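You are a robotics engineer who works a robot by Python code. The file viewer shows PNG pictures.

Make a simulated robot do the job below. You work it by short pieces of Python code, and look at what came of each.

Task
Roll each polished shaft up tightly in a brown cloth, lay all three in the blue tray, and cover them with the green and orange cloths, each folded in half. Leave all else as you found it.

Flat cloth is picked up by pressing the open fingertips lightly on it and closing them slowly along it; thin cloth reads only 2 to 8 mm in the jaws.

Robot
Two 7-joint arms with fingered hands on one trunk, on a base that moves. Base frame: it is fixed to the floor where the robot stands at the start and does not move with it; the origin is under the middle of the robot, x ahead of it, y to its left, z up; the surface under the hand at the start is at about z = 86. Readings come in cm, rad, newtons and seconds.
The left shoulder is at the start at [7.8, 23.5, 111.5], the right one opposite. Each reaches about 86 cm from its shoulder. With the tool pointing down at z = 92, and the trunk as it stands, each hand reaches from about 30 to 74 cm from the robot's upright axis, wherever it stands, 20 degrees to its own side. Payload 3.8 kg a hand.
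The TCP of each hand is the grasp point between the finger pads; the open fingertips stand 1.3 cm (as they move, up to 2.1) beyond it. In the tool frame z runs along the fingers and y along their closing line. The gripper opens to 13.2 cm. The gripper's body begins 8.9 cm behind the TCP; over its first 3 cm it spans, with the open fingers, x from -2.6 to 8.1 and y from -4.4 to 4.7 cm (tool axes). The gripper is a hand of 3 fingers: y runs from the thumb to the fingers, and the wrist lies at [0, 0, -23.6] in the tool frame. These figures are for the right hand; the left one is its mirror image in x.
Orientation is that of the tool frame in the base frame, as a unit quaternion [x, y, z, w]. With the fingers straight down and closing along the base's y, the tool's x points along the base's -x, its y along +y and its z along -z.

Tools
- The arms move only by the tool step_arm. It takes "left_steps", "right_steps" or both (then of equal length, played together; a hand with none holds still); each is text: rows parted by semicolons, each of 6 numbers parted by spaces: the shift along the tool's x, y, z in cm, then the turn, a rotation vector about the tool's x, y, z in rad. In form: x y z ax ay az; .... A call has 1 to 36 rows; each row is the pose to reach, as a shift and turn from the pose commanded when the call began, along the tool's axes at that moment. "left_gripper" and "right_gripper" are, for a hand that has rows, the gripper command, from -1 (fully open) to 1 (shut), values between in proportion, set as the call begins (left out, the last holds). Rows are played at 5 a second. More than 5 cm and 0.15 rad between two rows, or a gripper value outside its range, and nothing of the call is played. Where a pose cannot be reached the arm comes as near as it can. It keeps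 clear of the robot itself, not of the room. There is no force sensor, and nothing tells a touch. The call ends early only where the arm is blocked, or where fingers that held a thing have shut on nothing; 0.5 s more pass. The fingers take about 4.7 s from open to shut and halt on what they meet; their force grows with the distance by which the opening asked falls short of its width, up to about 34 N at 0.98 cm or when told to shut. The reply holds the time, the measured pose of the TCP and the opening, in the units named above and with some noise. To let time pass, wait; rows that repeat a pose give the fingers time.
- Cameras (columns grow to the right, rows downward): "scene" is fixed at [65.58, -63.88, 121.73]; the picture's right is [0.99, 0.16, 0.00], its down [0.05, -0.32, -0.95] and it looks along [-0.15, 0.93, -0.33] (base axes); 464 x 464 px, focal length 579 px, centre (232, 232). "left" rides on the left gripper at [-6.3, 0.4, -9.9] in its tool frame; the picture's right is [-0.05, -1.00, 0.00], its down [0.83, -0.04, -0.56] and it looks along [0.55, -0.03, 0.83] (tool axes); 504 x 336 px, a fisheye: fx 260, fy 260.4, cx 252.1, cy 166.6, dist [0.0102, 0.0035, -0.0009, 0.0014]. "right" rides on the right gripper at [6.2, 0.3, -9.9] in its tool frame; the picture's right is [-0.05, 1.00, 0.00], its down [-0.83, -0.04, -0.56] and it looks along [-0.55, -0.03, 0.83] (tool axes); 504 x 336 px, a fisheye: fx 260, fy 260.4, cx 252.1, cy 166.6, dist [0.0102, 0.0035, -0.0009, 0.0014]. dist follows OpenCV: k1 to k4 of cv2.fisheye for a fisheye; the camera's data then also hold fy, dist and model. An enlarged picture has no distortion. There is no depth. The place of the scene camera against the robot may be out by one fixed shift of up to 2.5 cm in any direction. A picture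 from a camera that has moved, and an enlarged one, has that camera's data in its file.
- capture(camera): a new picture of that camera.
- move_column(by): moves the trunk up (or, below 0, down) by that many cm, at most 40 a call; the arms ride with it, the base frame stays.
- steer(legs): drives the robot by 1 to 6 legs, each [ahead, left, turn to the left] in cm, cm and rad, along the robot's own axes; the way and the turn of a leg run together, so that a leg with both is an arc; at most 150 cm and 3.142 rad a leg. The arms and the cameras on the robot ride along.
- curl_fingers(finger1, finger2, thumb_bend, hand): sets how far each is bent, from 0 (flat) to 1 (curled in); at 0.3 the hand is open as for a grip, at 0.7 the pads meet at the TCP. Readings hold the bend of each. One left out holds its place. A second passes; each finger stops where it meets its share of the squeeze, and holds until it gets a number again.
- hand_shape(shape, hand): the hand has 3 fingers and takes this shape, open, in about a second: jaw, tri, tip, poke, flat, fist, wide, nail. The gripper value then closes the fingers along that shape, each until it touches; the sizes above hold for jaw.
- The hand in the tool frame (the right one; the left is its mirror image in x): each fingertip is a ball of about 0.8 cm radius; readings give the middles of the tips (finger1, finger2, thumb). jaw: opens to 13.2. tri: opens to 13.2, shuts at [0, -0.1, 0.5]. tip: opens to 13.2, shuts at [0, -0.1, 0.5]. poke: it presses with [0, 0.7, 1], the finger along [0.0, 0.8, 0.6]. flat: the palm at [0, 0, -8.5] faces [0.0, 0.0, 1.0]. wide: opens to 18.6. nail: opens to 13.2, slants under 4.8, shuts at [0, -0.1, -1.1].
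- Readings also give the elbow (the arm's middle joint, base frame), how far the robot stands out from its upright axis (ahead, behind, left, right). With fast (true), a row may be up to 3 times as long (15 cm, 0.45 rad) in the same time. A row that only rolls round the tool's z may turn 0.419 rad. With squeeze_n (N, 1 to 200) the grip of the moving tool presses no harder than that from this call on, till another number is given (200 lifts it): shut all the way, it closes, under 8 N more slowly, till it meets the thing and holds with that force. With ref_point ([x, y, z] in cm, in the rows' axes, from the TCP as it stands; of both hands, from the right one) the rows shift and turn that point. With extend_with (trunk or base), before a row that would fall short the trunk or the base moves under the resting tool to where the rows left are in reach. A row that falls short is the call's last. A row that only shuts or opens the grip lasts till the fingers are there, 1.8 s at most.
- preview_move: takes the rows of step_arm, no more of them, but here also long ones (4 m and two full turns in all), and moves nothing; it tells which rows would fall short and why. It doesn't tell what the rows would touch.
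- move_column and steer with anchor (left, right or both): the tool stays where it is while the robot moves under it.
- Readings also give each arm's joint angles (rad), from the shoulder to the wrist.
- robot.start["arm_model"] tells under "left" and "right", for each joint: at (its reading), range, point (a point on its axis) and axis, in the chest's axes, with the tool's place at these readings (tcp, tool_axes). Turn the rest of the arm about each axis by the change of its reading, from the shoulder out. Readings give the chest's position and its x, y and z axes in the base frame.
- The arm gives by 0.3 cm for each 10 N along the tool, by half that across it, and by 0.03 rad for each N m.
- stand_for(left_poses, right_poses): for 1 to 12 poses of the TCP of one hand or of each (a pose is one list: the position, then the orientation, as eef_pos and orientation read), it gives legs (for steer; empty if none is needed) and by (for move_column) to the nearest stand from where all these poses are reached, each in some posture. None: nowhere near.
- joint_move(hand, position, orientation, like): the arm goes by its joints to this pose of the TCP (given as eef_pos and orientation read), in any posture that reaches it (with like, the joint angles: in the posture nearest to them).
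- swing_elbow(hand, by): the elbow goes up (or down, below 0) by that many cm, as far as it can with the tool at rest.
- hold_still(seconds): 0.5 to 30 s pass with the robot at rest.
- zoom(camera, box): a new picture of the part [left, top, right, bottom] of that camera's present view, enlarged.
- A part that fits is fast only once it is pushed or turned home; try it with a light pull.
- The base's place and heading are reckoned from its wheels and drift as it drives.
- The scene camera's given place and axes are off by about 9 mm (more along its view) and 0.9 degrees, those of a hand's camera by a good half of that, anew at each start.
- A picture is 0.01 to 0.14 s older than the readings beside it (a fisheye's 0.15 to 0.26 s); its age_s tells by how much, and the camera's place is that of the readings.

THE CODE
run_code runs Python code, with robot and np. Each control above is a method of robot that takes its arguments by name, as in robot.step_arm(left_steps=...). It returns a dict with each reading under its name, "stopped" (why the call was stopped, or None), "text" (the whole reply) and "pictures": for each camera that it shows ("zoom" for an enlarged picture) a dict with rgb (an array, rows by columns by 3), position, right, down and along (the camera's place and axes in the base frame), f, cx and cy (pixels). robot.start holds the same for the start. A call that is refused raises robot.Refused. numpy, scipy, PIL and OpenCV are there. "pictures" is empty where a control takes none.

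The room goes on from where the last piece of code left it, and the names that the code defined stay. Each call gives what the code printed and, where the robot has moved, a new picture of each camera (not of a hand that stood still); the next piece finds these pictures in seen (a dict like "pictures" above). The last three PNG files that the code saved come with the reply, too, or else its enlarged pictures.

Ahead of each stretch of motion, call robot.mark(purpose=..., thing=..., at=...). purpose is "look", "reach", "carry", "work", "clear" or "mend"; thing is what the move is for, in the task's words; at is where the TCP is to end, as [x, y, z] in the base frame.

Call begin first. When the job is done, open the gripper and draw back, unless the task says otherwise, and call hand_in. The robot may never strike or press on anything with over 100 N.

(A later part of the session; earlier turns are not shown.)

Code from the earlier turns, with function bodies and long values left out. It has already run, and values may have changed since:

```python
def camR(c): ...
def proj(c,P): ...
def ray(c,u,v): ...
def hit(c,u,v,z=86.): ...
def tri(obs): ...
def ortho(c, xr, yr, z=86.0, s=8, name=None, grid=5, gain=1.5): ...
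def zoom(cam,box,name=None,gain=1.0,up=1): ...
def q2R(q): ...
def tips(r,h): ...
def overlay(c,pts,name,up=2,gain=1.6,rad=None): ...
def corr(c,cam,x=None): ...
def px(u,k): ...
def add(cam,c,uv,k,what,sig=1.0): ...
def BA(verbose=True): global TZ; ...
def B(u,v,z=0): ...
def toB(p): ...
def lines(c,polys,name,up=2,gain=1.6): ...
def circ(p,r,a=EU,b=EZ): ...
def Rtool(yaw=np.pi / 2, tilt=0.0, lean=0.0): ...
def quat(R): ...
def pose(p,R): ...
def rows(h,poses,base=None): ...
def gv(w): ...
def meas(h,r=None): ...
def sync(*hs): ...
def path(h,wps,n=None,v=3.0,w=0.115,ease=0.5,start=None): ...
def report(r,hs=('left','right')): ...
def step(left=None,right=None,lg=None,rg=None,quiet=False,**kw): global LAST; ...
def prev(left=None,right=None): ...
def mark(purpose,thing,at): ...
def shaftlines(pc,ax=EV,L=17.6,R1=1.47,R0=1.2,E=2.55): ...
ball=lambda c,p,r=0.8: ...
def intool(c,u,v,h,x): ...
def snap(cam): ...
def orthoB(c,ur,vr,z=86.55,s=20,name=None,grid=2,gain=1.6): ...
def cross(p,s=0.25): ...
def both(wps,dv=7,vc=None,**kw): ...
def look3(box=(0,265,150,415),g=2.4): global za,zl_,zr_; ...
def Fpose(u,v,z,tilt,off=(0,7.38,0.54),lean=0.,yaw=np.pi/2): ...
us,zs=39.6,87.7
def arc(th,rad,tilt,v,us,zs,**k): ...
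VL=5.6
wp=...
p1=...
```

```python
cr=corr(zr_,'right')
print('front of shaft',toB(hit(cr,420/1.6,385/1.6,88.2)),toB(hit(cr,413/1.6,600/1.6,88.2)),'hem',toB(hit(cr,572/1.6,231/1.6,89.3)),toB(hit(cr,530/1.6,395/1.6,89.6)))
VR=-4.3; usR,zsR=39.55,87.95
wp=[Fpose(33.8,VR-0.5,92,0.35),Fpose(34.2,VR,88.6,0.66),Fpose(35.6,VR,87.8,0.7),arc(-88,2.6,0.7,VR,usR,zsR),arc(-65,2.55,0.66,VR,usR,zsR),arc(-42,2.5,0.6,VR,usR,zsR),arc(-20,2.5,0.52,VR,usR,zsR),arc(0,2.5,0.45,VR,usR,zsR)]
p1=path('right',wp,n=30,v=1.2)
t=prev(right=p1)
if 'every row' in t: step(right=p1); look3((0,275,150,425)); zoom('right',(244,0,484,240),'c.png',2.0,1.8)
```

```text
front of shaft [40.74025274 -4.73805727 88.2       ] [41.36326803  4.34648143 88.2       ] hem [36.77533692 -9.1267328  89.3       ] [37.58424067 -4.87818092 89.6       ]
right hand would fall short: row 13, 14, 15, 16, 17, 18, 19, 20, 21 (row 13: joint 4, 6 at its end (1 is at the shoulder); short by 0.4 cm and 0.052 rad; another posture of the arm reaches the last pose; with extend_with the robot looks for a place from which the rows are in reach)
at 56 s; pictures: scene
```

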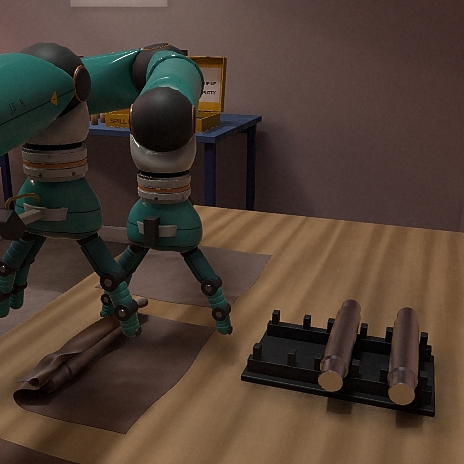

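```python
usR=39.45
wp=[Fpose(34.0,VR-0.3,92,0.25),Fpose(34.8,VR,88.6,0.45),Fpose(35.8,VR,87.8,0.5),arc(-88,2.6,0.52,VR,usR,zsR),arc(-65,2.55,0.52,VR,usR,zsR),arc(-42,2.5,0.52,VR,usR,zsR),arc(-20,2.5,0.5,VR,usR,zsR),arc(0,2.5,0.45,VR,usR,zsR)]
p1=path('right',wp,n=28,v=1.2)
t=prev(right=p1)
if 'every row' in t: step(right=p1); look3((0,275,150,425)); zoom('right',(244,0,484,240),'c.png',2.0,1.8);zoom('left',(20,0,260,240),'b.png',2.0,1.8)
```

```text
every row is in reach
t=62.1 right: B[45.92 -4.31 94.2 ] err[ 0.06 -0.01  0.05] rot[ 0.001 -0.004  0.   ] w=13.16 tips=[[1.21, 7.43, 0.5], [-1.18, 7.4, 0.41], [0.07, -7.58, 0.38]]
at 63 s; pictures: scene, right, a.png, c.png, b.png
```

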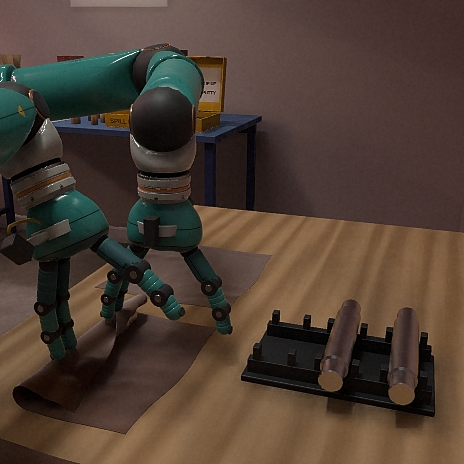

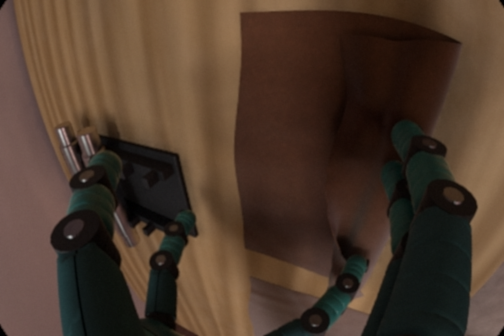

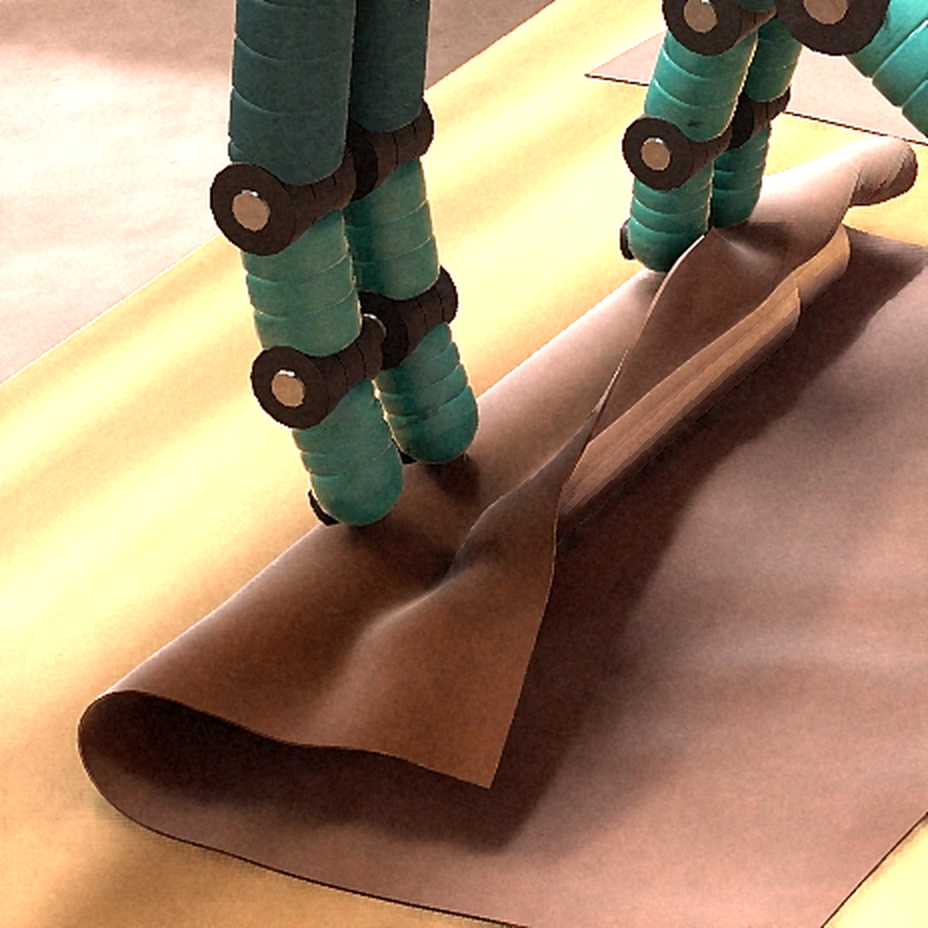

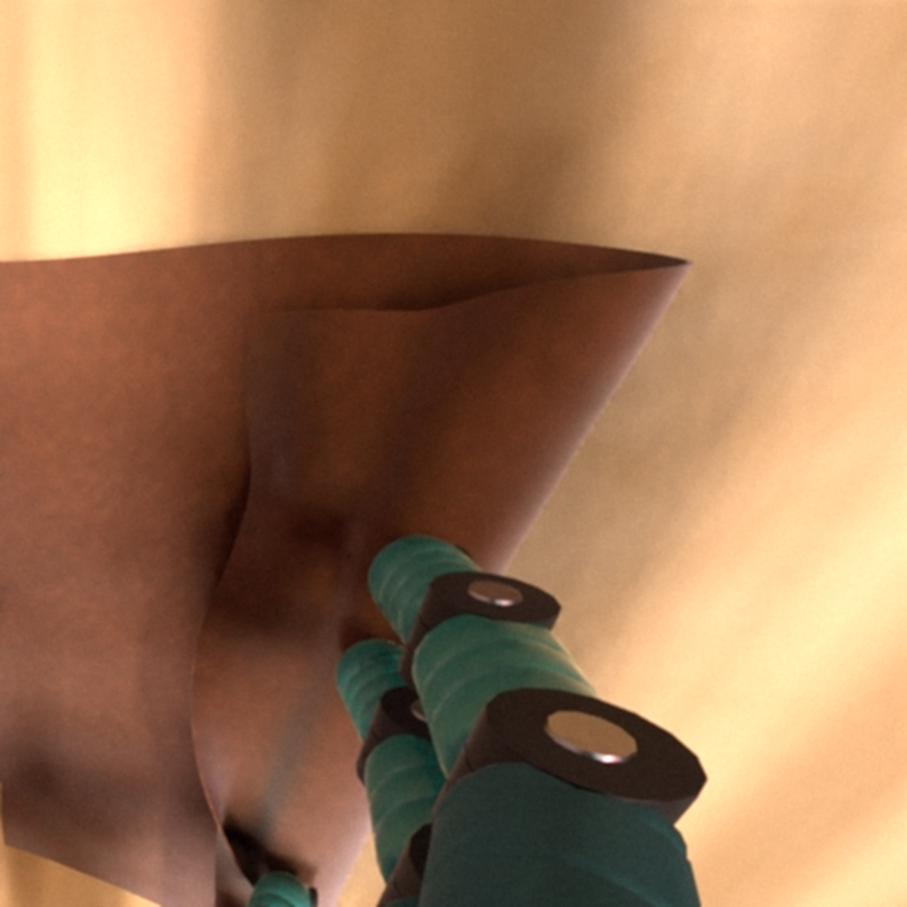

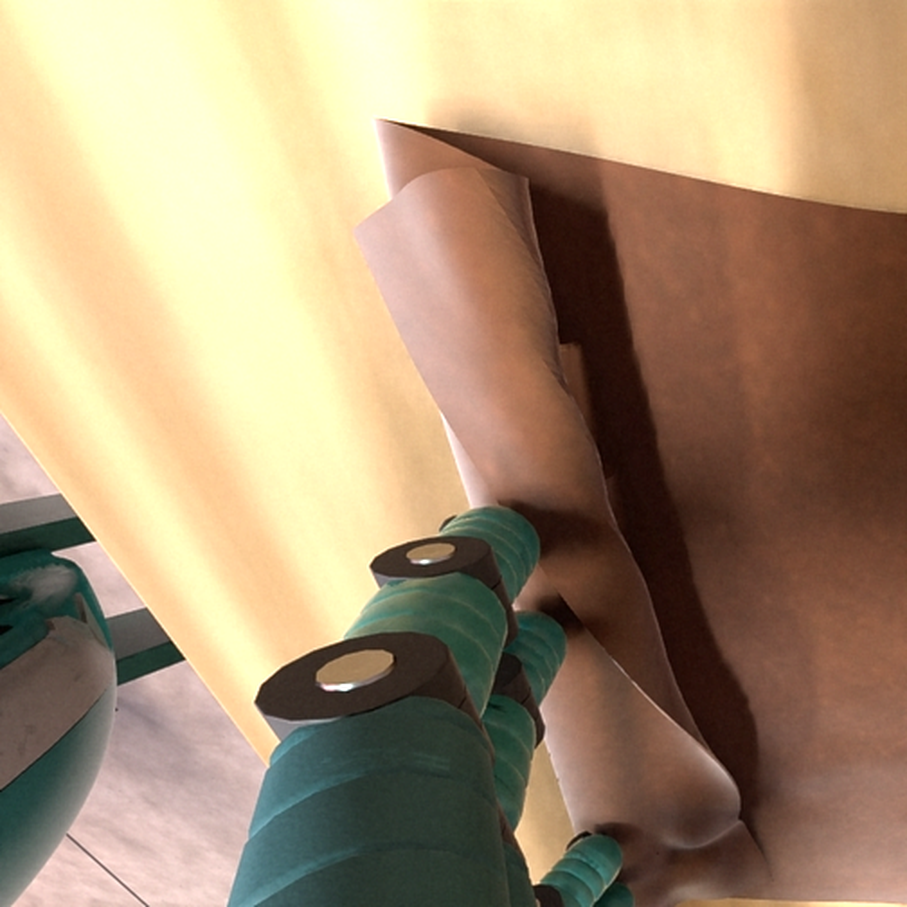

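```python
pr_=path('right',[arc(0,2.3,0.45,VR,usR,zsR)],n=4)
wp=[arc(-25,2.7,0.15,5.8,us,zs),arc(-60,3.3,0.38,6.6,us,zs),arc(-82,3.4,0.55,8.2,us,zs),arc(-70,2.7,0.6,8.8,us,zs),arc(-42,2.55,0.6,8.8,us,zs),arc(-15,2.55,0.58,8.8,us,zs),arc(12,2.6,0.5,8.8,us,zs)]
pl_=path('left',wp,n=26,v=1.2)
t=prev(pl_,pr_)
if 'every row' in t: step(left=pl_,right=pr_); look3((0,275,150,425)); zoom('right',(244,0,484,240),'c.png',2.0,1.8);zoom('left',(20,0,260,240),'b.png',2.0,1.8)
```

```text
every row is in reach
t=68.7 left: B[46.33  8.79 94.29] err[-0.03 -0.01  0.03] rot[ 0.     0.002 -0.002] w=13.07 tips=[[-1.15, 7.39, 0.63], [1.24, 7.41, 0.57], [-0.07, -7.51, 0.38]]
t=68.7 right: B[45.94 -4.3  93.95] err[ 0.08 -0.    0.  ] rot[ 0.001 -0.004  0.002] w=13.16 tips=[[1.21, 7.43, 0.5], [-1.18, 7.4, 0.41], [0.07, -7.58, 0.38]]
at 69 s; pictures: scene, left, a.png, c.png, b.png
```

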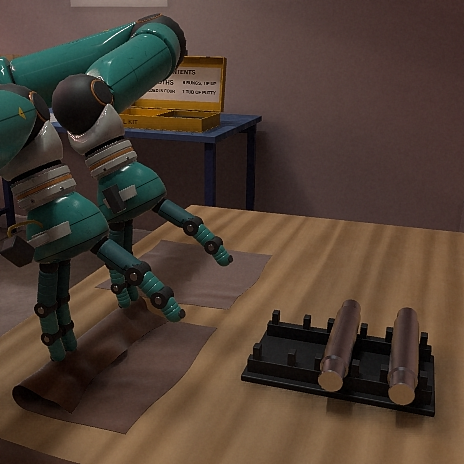

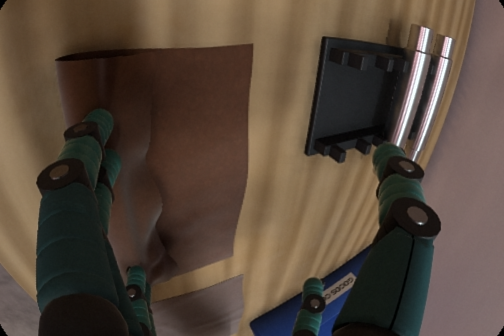

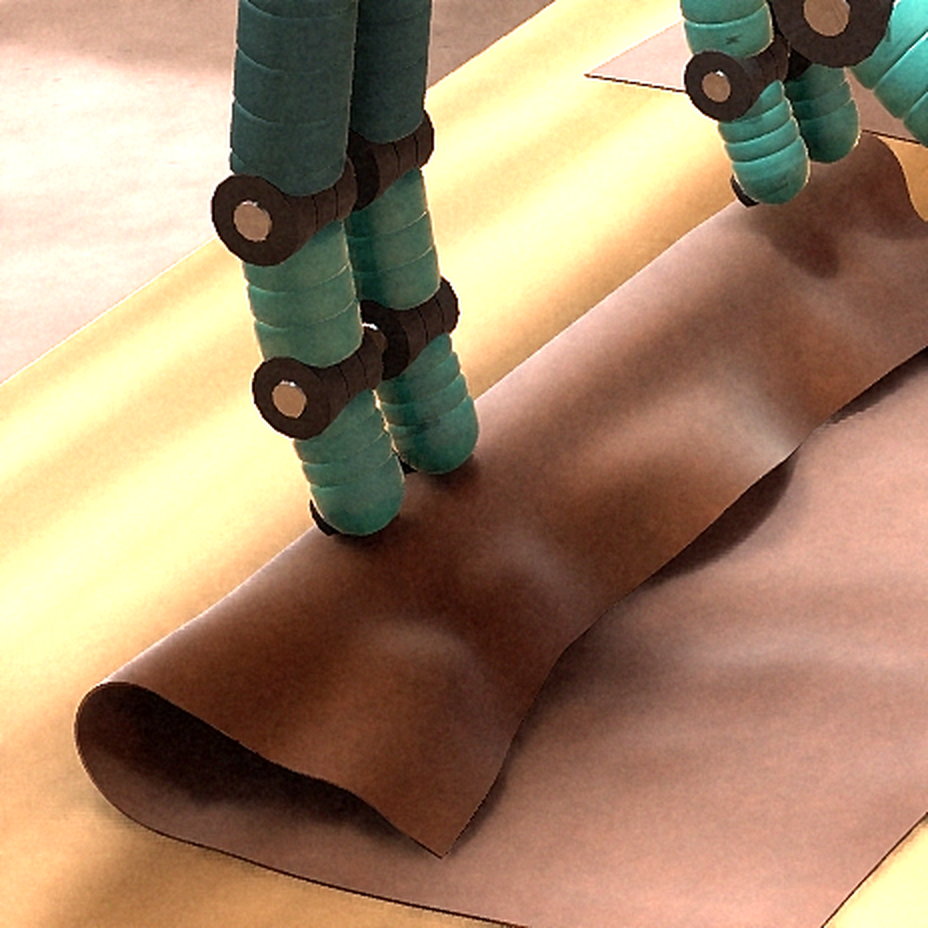

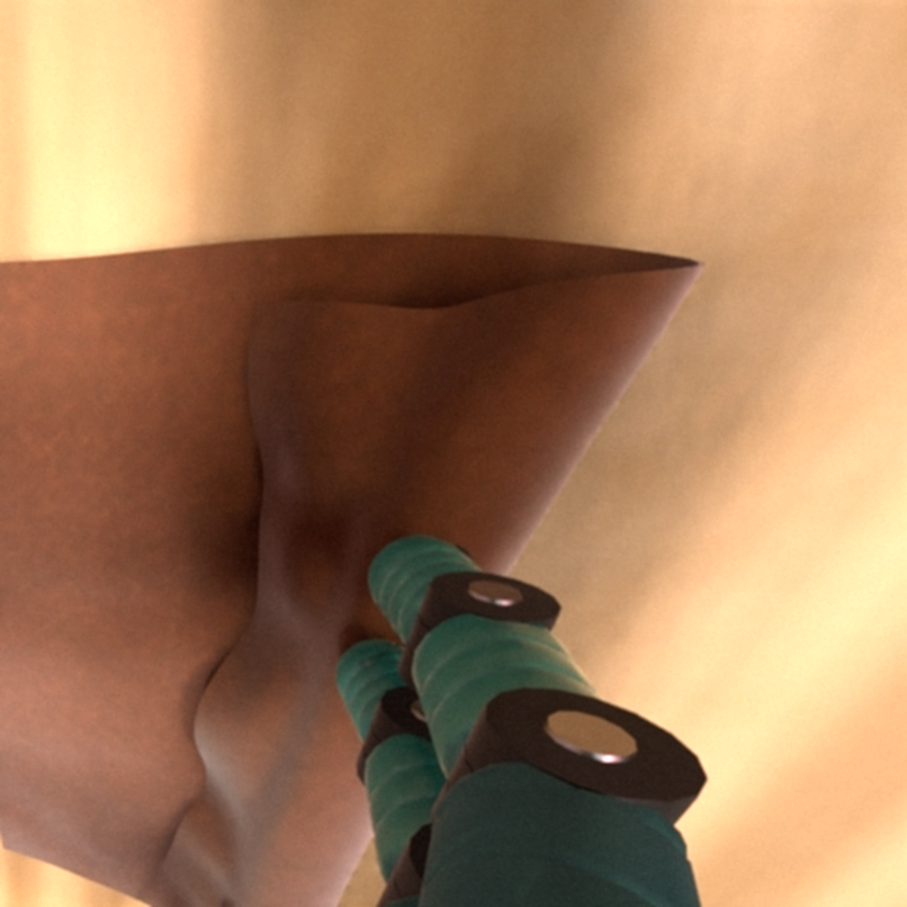

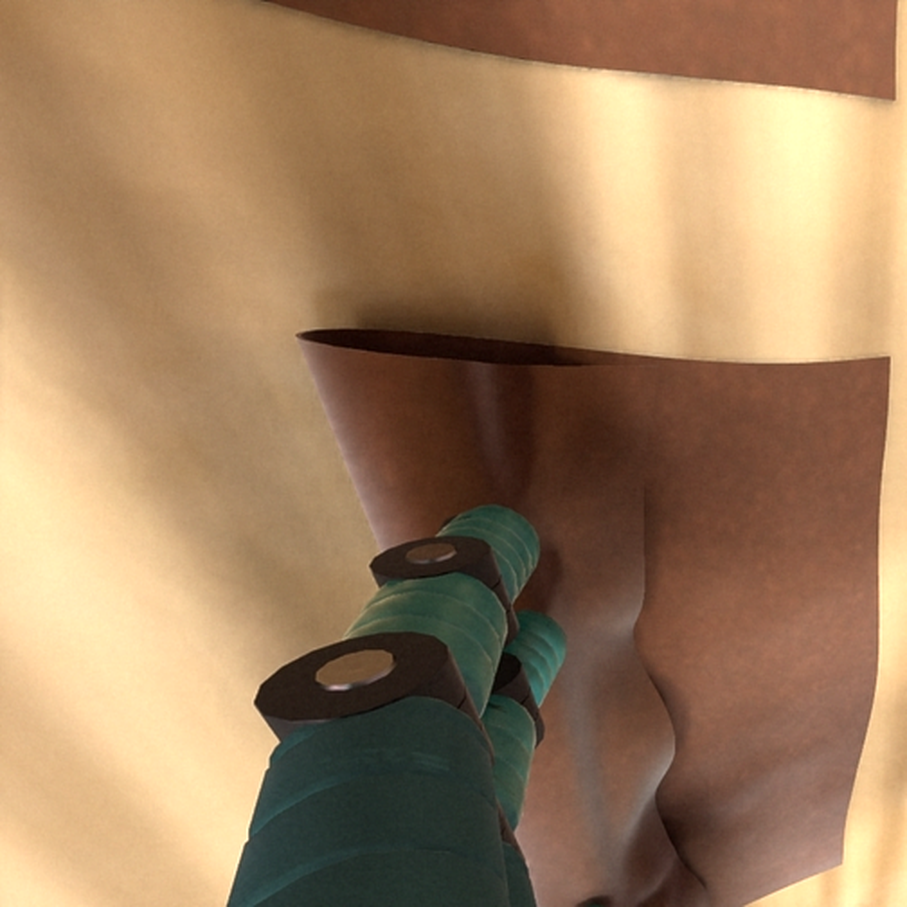

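```python
sl=zoom('left',(20,0,356,336)); sr=zoom('right',(148,0,484,336))
orthoB(corr(sl,'left'),(32,56),(-14,18),z=86.3,name='a.png',s=28,gain=2.4)
orthoB(corr(sr,'right'),(32,56),(-14,18),z=86.5,name='b.png',s=28,gain=2.6)
orthoB(corr(zoom('scene',(0,270,230,460)),'scene'),(32,56),(-14,18),z=86.53,name='c.png',s=28,gain=2.2)
```

```text
at 69 s; pictures: a.png, b.png, c.png
```

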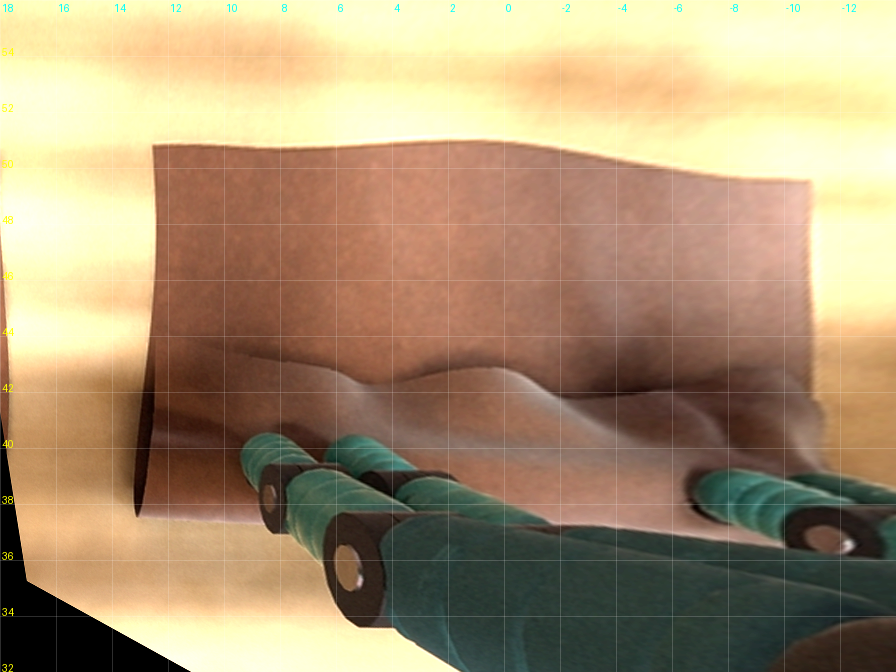

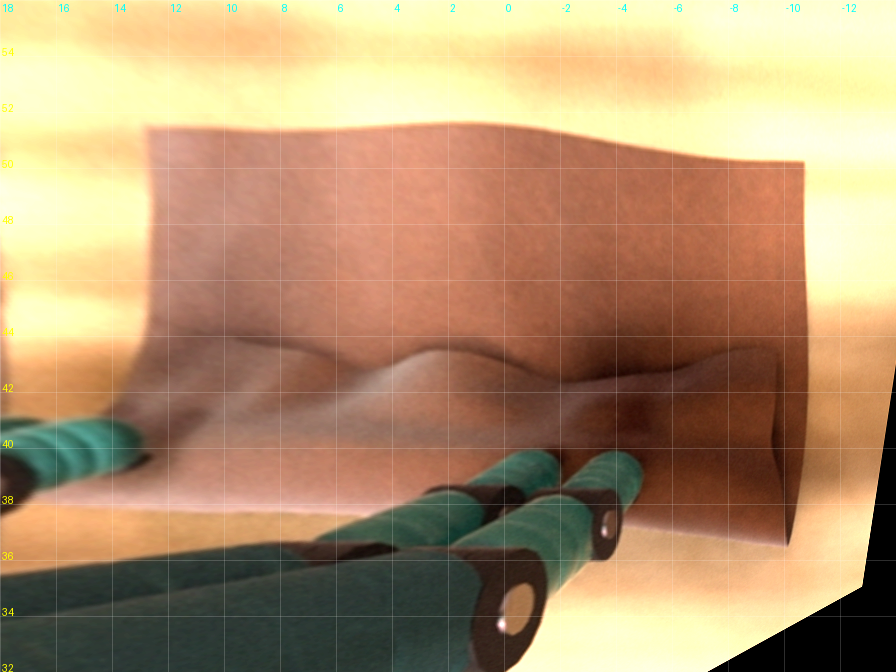

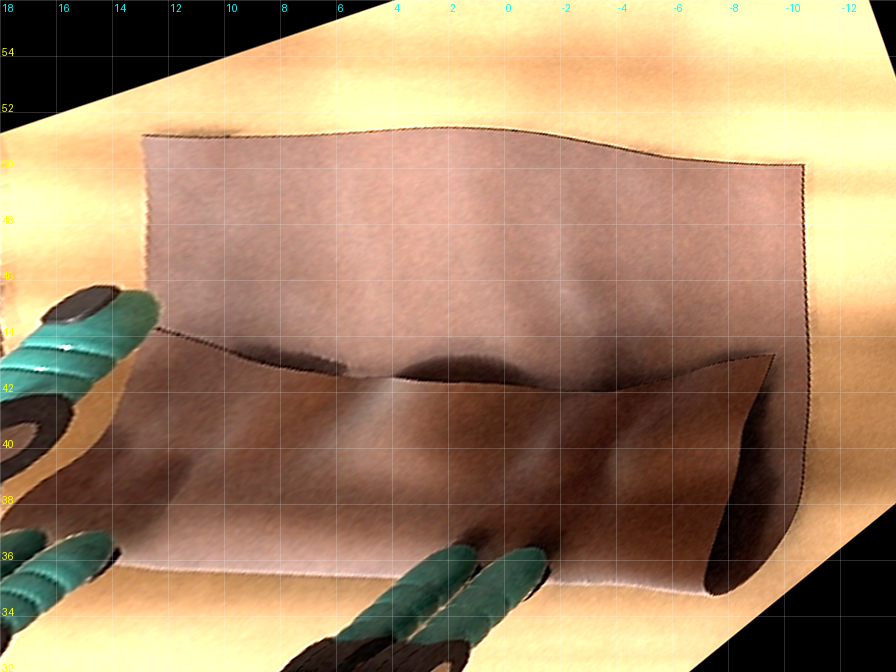

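```python
def Gpose(u,v,z,tilt,d=0.45):
    R=Rtool(tilt=tilt); return (B(u,v,z)-R[:,2]*d,R)
VL,VR=6.15,-3.75
def gpath(h,v,dz,us):
    return path(h,[Gpose(43.3,v+(1.2 if h=='left' else -0.3),93.9+dz,0.35),Gpose(41,v,92.8+dz,0.22),Gpose(us+0.1,v,91.0+dz,0.12),Gpose(us,v,88.02+dz,0.1)],n=19,ease=0.6)
pl_,pr_=gpath('left',VL,-0.25,39.5),gpath('right',VR,0,39.5)
t=prev(pl_,pr_)
mark('work','polished shaft in brown cloth',Gpose(39.5,VR,88,0.1)[0])
if 'every row' in t:
    step(left=pl_,right=pr_,lg=gv(5.6),rg=gv(5.6))
    look3((0,275,150,425))
```

```text
every row is in reach
t=72.9 left: B[39.4   6.07 88.23] err[-0.06 -0.08  0.01] rot[-0.003 -0.002  0.002] w=5.54 tips=[[-1.22, 3.57, 0.58], [1.19, 3.55, 0.65], [0.02, -3.74, 0.47]]
t=72.9 right: B[39.47 -3.8  88.51] err[ 0.02 -0.05  0.04] rot[-0.002  0.002  0.002] w=5.54 tips=[[1.19, 3.47, 0.49], [-1.13, 3.48, 0.58], [-0.07, -3.74, 0.34]]
at 73 s; pictures: scene, right, left, a.png, b.png, c.png
```

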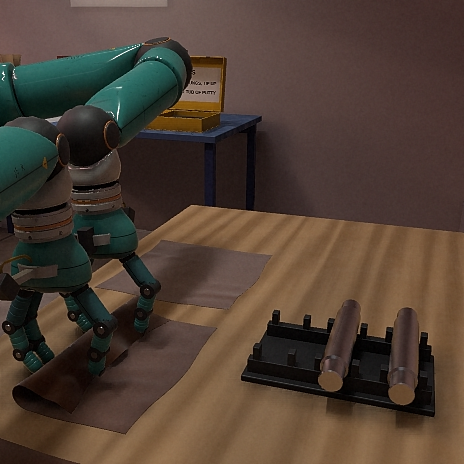

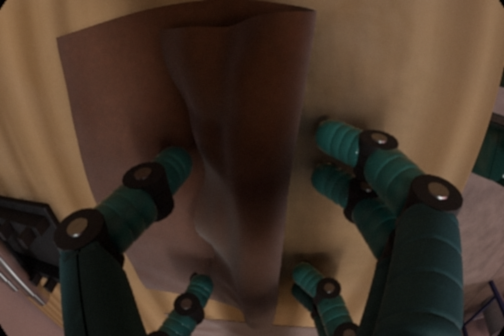

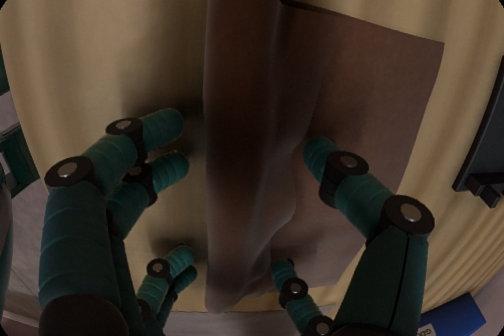

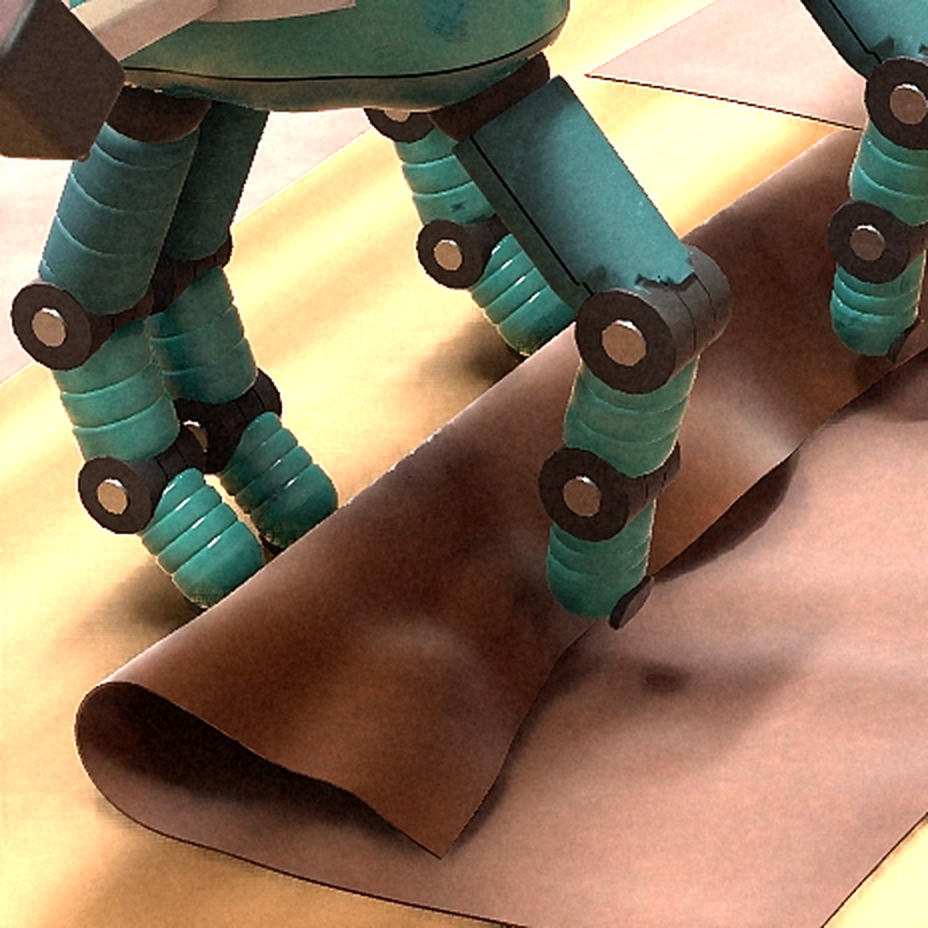

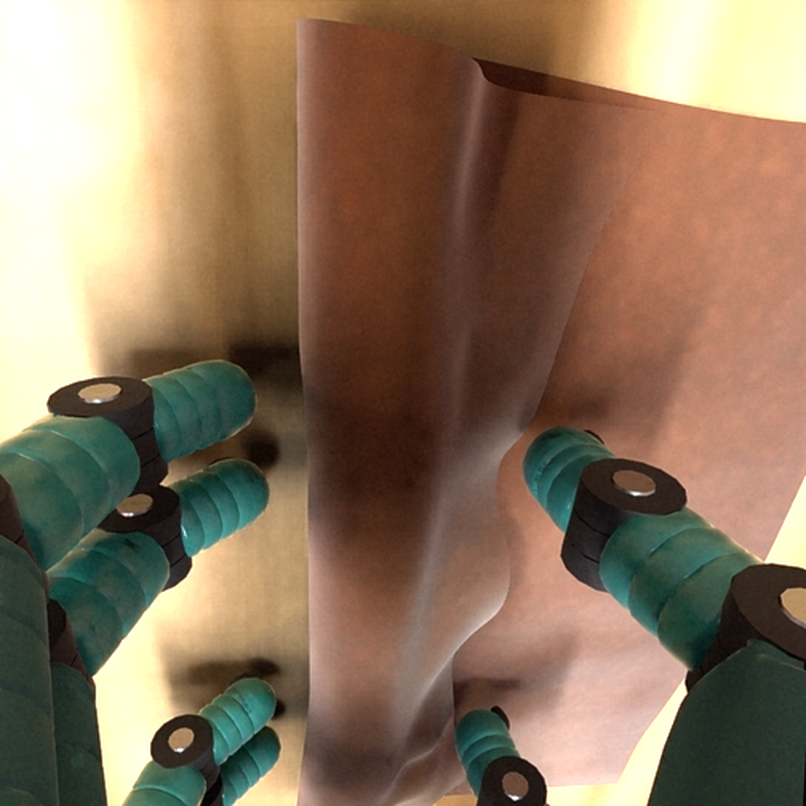

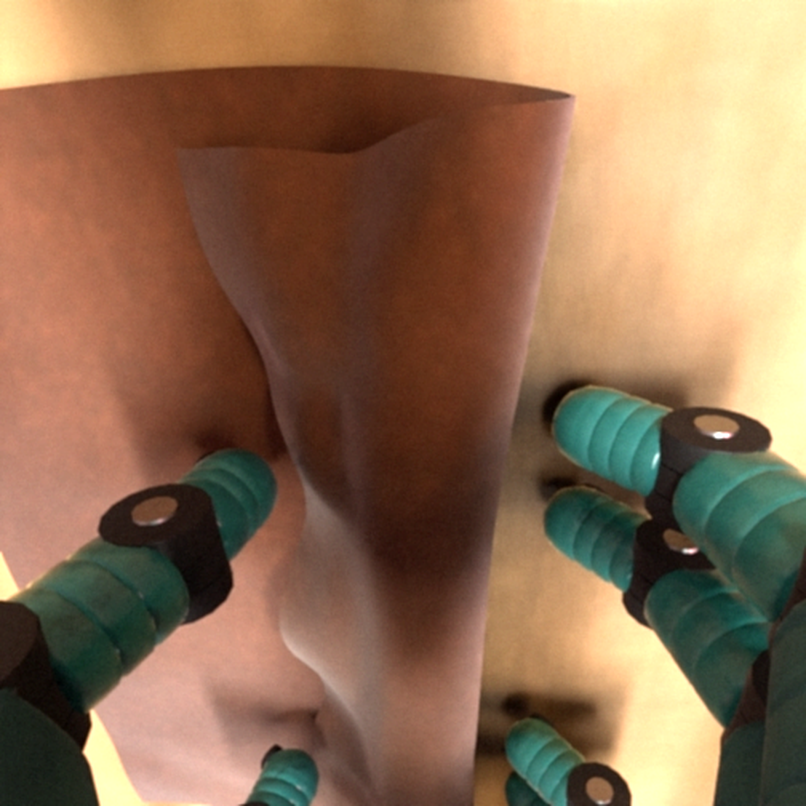

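```python
step(lg=1,rg=1,squeeze_n=18)
def gboth(wps,n,**k):
    return dict(left=path('left',[Gpose(u,VL,z-0.25,t) for u,z,t in wps],n=n,**k),right=path('right',[Gpose(u,VR,z,t) for u,z,t in wps],n=n,**k))
step(**gboth([(39.5,89.0,0.0),(39.6,89.6,-0.25)],8))
look3((0,275,150,425))
```

```text
t=75.0 left: B[39.4   6.07 88.28] err[-0.06 -0.08  0.06] rot[-0.003 -0.002 -0.   ] w=2.51 tips=[[-1.26, 2.02, 0.62], [1.23, 2.21, 0.56], [-0.05, -2.37, 0.42]]
t=75.0 right: B[39.45 -3.83 88.43] err[-0.01 -0.08 -0.04] rot[-0.003  0.004  0.002] w=2.48 tips=[[1.22, 2.43, 0.61], [-1.19, 2.24, 0.57], [0.05, -2.19, 0.44]]
t=77.4 left: B[39.64  6.13 90.01] err[-0.07 -0.02  0.22] rot[-0.     0.003  0.001] w=0.62 tips=[[-1.17, 0.73, 0.3], [1.14, 0.85, 0.4], [-0.02, -0.41, 0.05]]
t=77.4 right: B[39.88 -3.66 90.38] err[0.17 0.09 0.34] rot[ 0.006 -0.004  0.002] w=0.8 tips=[[1.24, 0.91, 0.3], [-1.18, 0.96, 0.43], [0.06, -0.5, 0.0]]
at 80 s; pictures: scene, right, left, a.png, b.png, c.png
```

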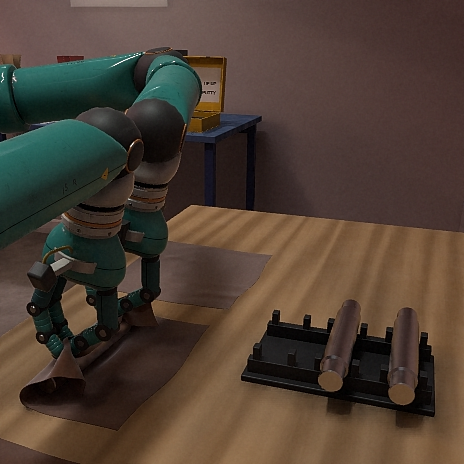

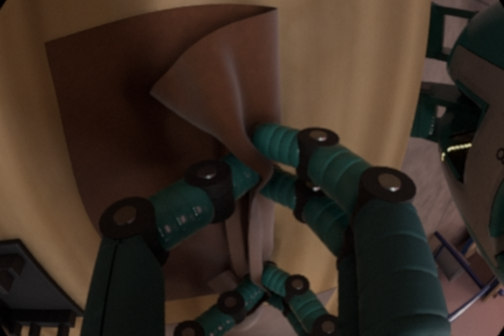

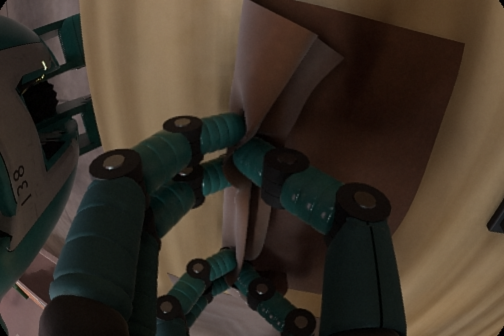

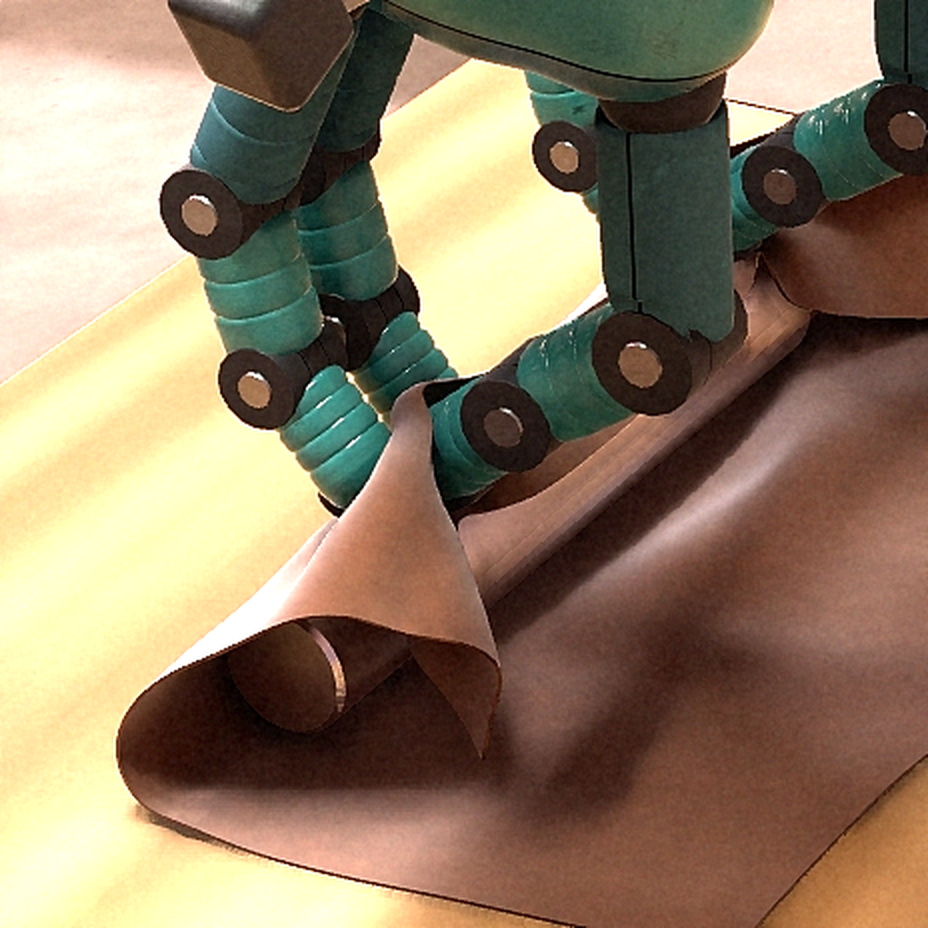

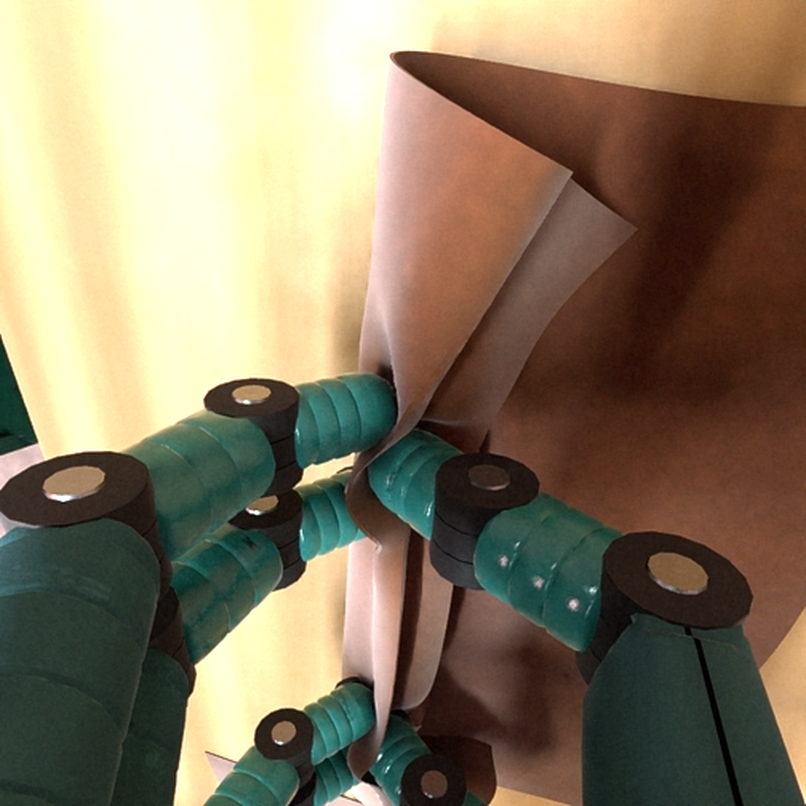

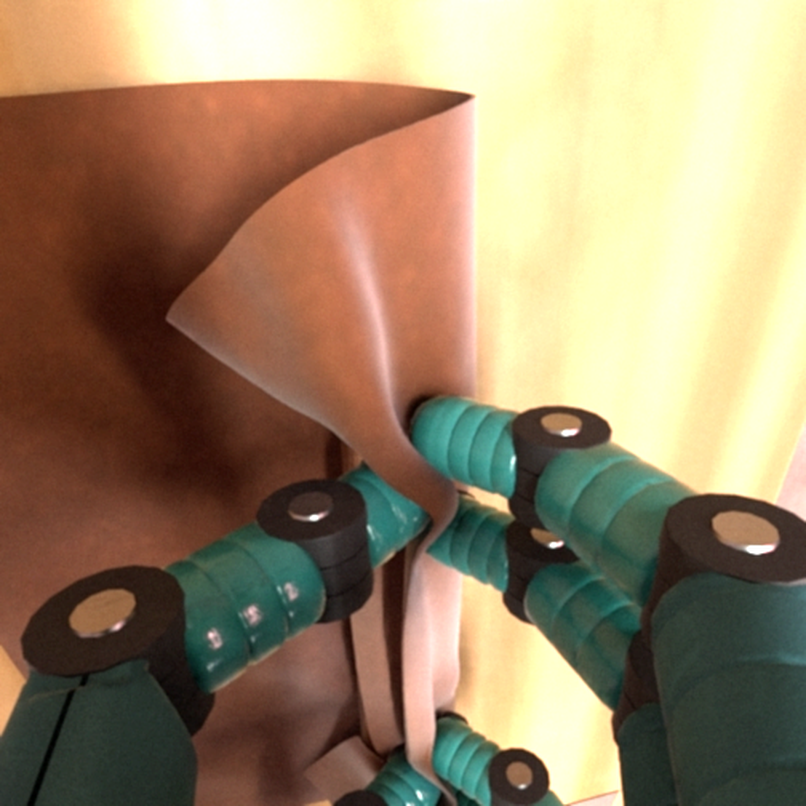

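```python
ZA=87.78
mark('mend','polished shaft in brown cloth',Gpose(39.6,VR,ZA-0.5,0)[0])
step(**gboth([(39.6,ZA+1.85,-0.1)],3,ease=0),lg=gv(1.4),rg=gv(1.4))
step(**gboth([(39.6,ZA+1.1,-0.03)],3,ease=0),lg=gv(2.3),rg=gv(2.3))
step(**gboth([(39.6,ZA+0.6,0),(39.6,ZA-0.45,0)],5,ease=0),lg=gv(2.95),rg=gv(2.95))
look3((0,275,150,425))
```

```text
t=82.0 left: B[39.61  6.07 89.96] err[-0.03 -0.08  0.13] rot[-0.002  0.008 -0.   ] w=1.62 tips=[[-1.2, 1.51, 0.5], [1.17, 1.54, 0.49], [-0.03, -2.0, 0.49]]
t=82.0 right: B[39.72 -3.8  90.17] err[ 0.08 -0.05  0.09] rot[ 0.005  0.    -0.001] w=1.56 tips=[[1.21, 1.69, 0.62], [-1.21, 1.48, 0.48], [0.02, -1.99, 0.54]]
t=83.3 left: B[39.56  6.19 89.16] err[-0.05  0.04  0.08] rot[-0.001 -0.    -0.002] w=2.33 tips=[[-1.14, 1.89, 0.55], [1.21, 1.96, 0.55], [0.03, -2.13, 0.46]]
t=83.3 right: B[39.65 -3.77 89.41] err[ 0.03 -0.02  0.08] rot[-0.001 -0.    -0.   ] w=2.45 tips=[[1.16, 2.09, 0.5], [-1.18, 1.96, 0.47], [0.02, -2.12, 0.4]]
t=85.1 left: B[39.46  6.13 87.6 ] err[-0.14 -0.02  0.07] rot[-0.003  0.    -0.002] w=2.97 tips=[[-1.09, 2.25, 0.53], [1.15, 2.33, 0.62], [-0.03, -2.44, 0.4]]
t=85.1 right: B[39.55 -3.78 87.93] err[-0.05 -0.03  0.15] rot[-0.    -0.003 -0.   ] w=2.92 tips=[[1.23, 2.23, 0.51], [-1.26, 2.19, 0.45], [-0.02, -2.34, 0.36]]
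at 86 s; pictures: scene, right, left, a.png, b.png, c.png
```

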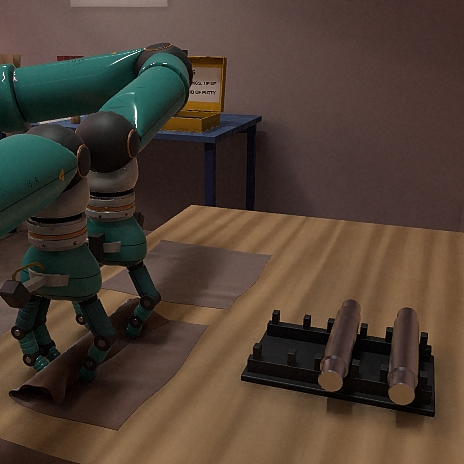

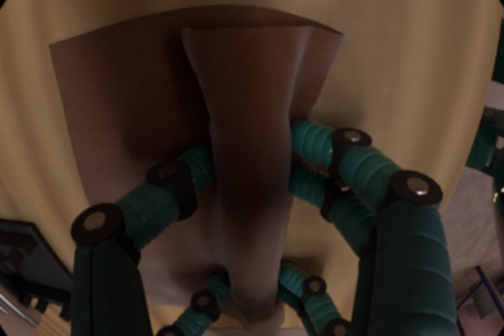

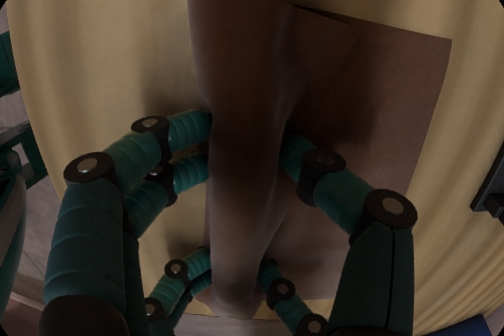

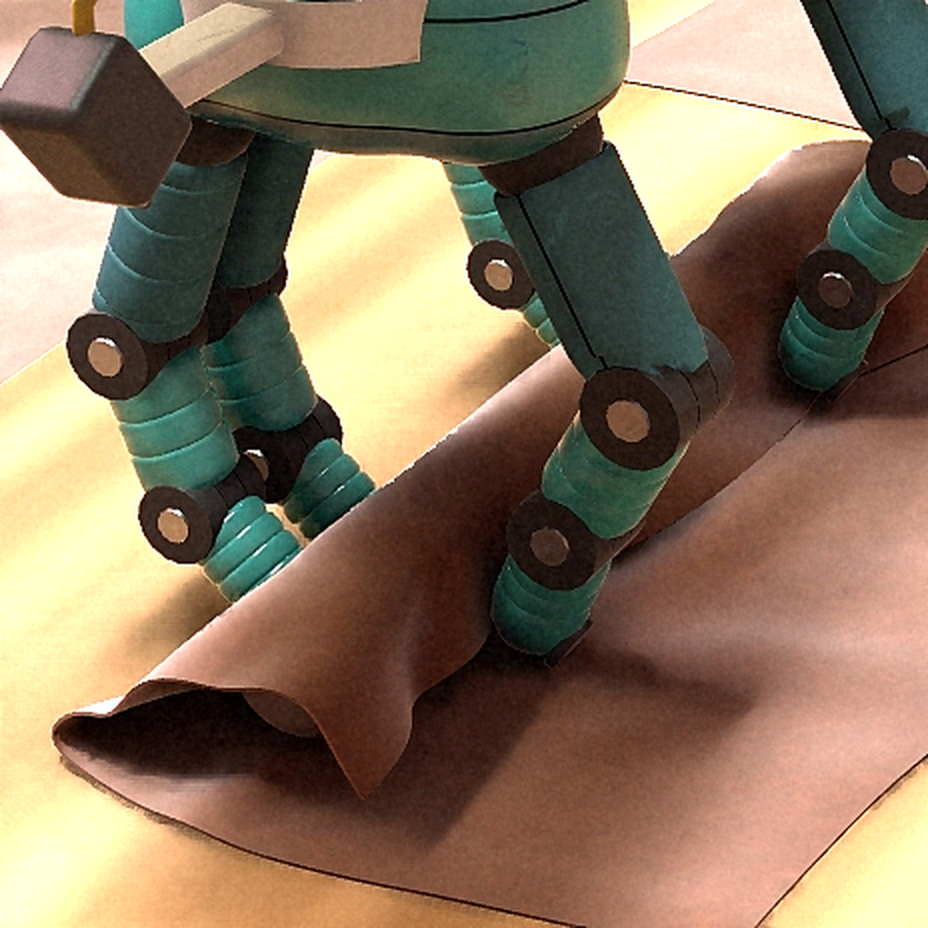

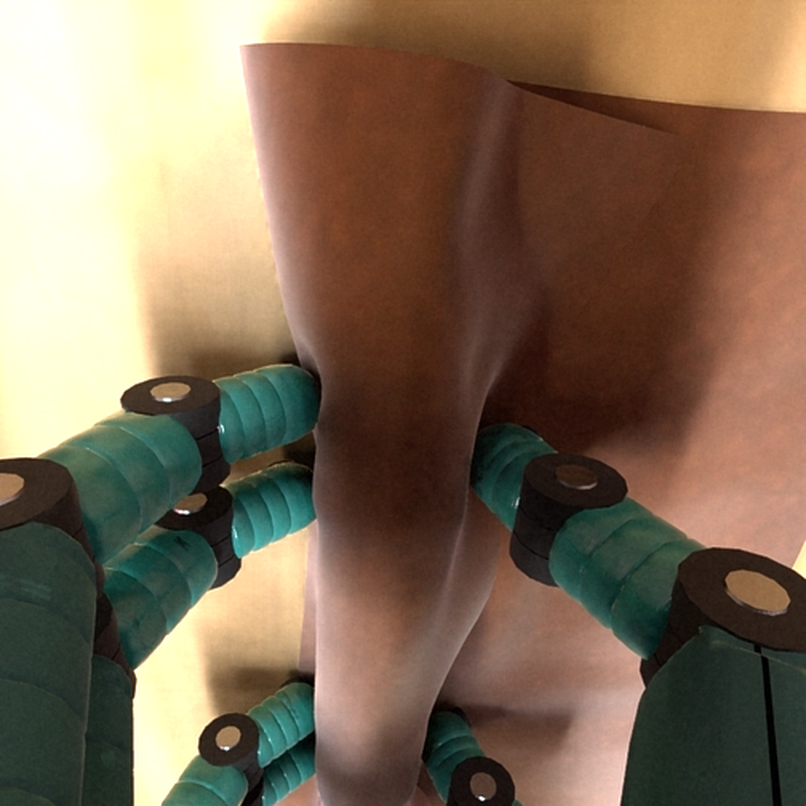

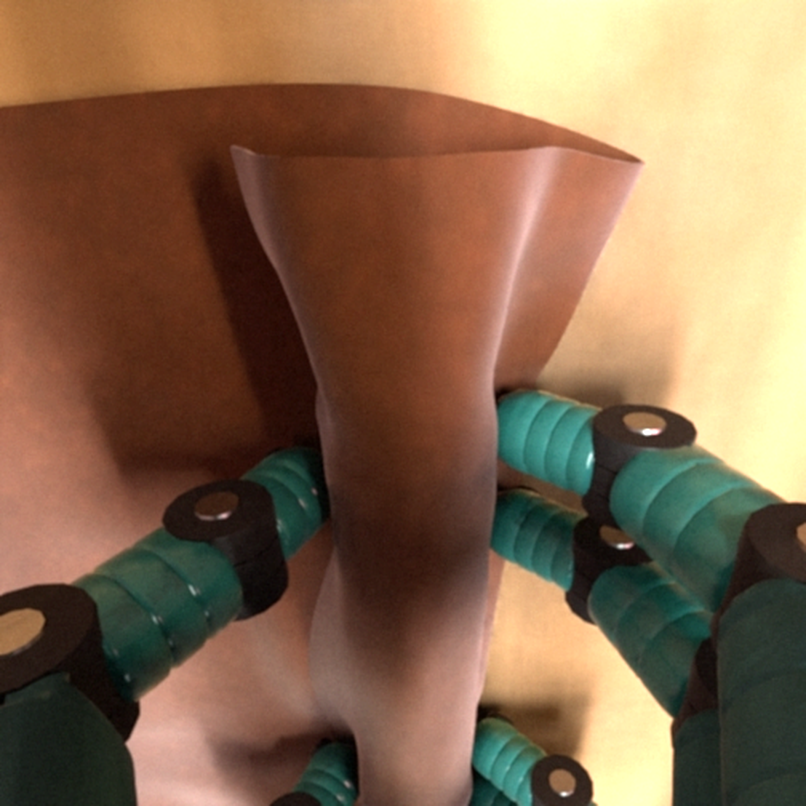

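```python
step(**gboth([(39.58,ZA-0.6,0)],3,ease=0),lg=1,rg=1,squeeze_n=30)
step(**gboth([(39.58,ZA-0.6,0)],2,ease=0))
step(**gboth([(39.58,ZA+0.1,-0.05),(39.7,ZA+0.7,-0.3)],7))
look3((0,275,150,425))
```

```text
t=87.5 left: B[39.47  6.18 87.55] err[-0.11  0.03  0.17] rot[ 0.001 -0.002 -0.004] w=2.65 tips=[[-1.21, 2.02, 0.49], [1.26, 2.1, 0.55], [0.01, -2.29, 0.39]]
t=87.5 right: B[39.56 -3.81 87.78] err[-0.02 -0.06  0.15] rot[ 0.003  0.003 -0.002] w=2.77 tips=[[1.22, 2.12, 0.5], [-1.19, 2.1, 0.56], [0.02, -2.13, 0.29]]
t=88.1 left: B[39.48  6.18 87.53] err[-0.1   0.03  0.15] rot[ 0.001 -0.002 -0.004] w=2.65 tips=[[-1.21, 2.02, 0.49], [1.26, 2.1, 0.55], [0.01, -2.29, 0.39]]
t=88.1 right: B[39.57 -3.81 87.78] err[-0.01 -0.06  0.15] rot[ 0.003  0.005 -0.002] w=2.77 tips=[[1.22, 2.12, 0.5], [-1.19, 2.1, 0.56], [0.02, -2.13, 0.29]]
t=90.0 left: B[39.79  6.12 88.53] err[-0.04 -0.03 -0.13] rot[-0.003 -0.002 -0.   ] w=2.65 tips=[[-1.21, 2.02, 0.49], [1.26, 2.1, 0.55], [0.01, -2.29, 0.39]]
t=90.0 right: B[39.85 -3.86 88.74] err[ 0.01 -0.11 -0.17] rot[0.    0.    0.004] w=2.73 tips=[[1.22, 2.12, 0.5], [-1.19, 2.1, 0.56], [0.02, -2.13, 0.29]]
at 93 s; pictures: scene, right, left, a.png, b.png, c.png
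```

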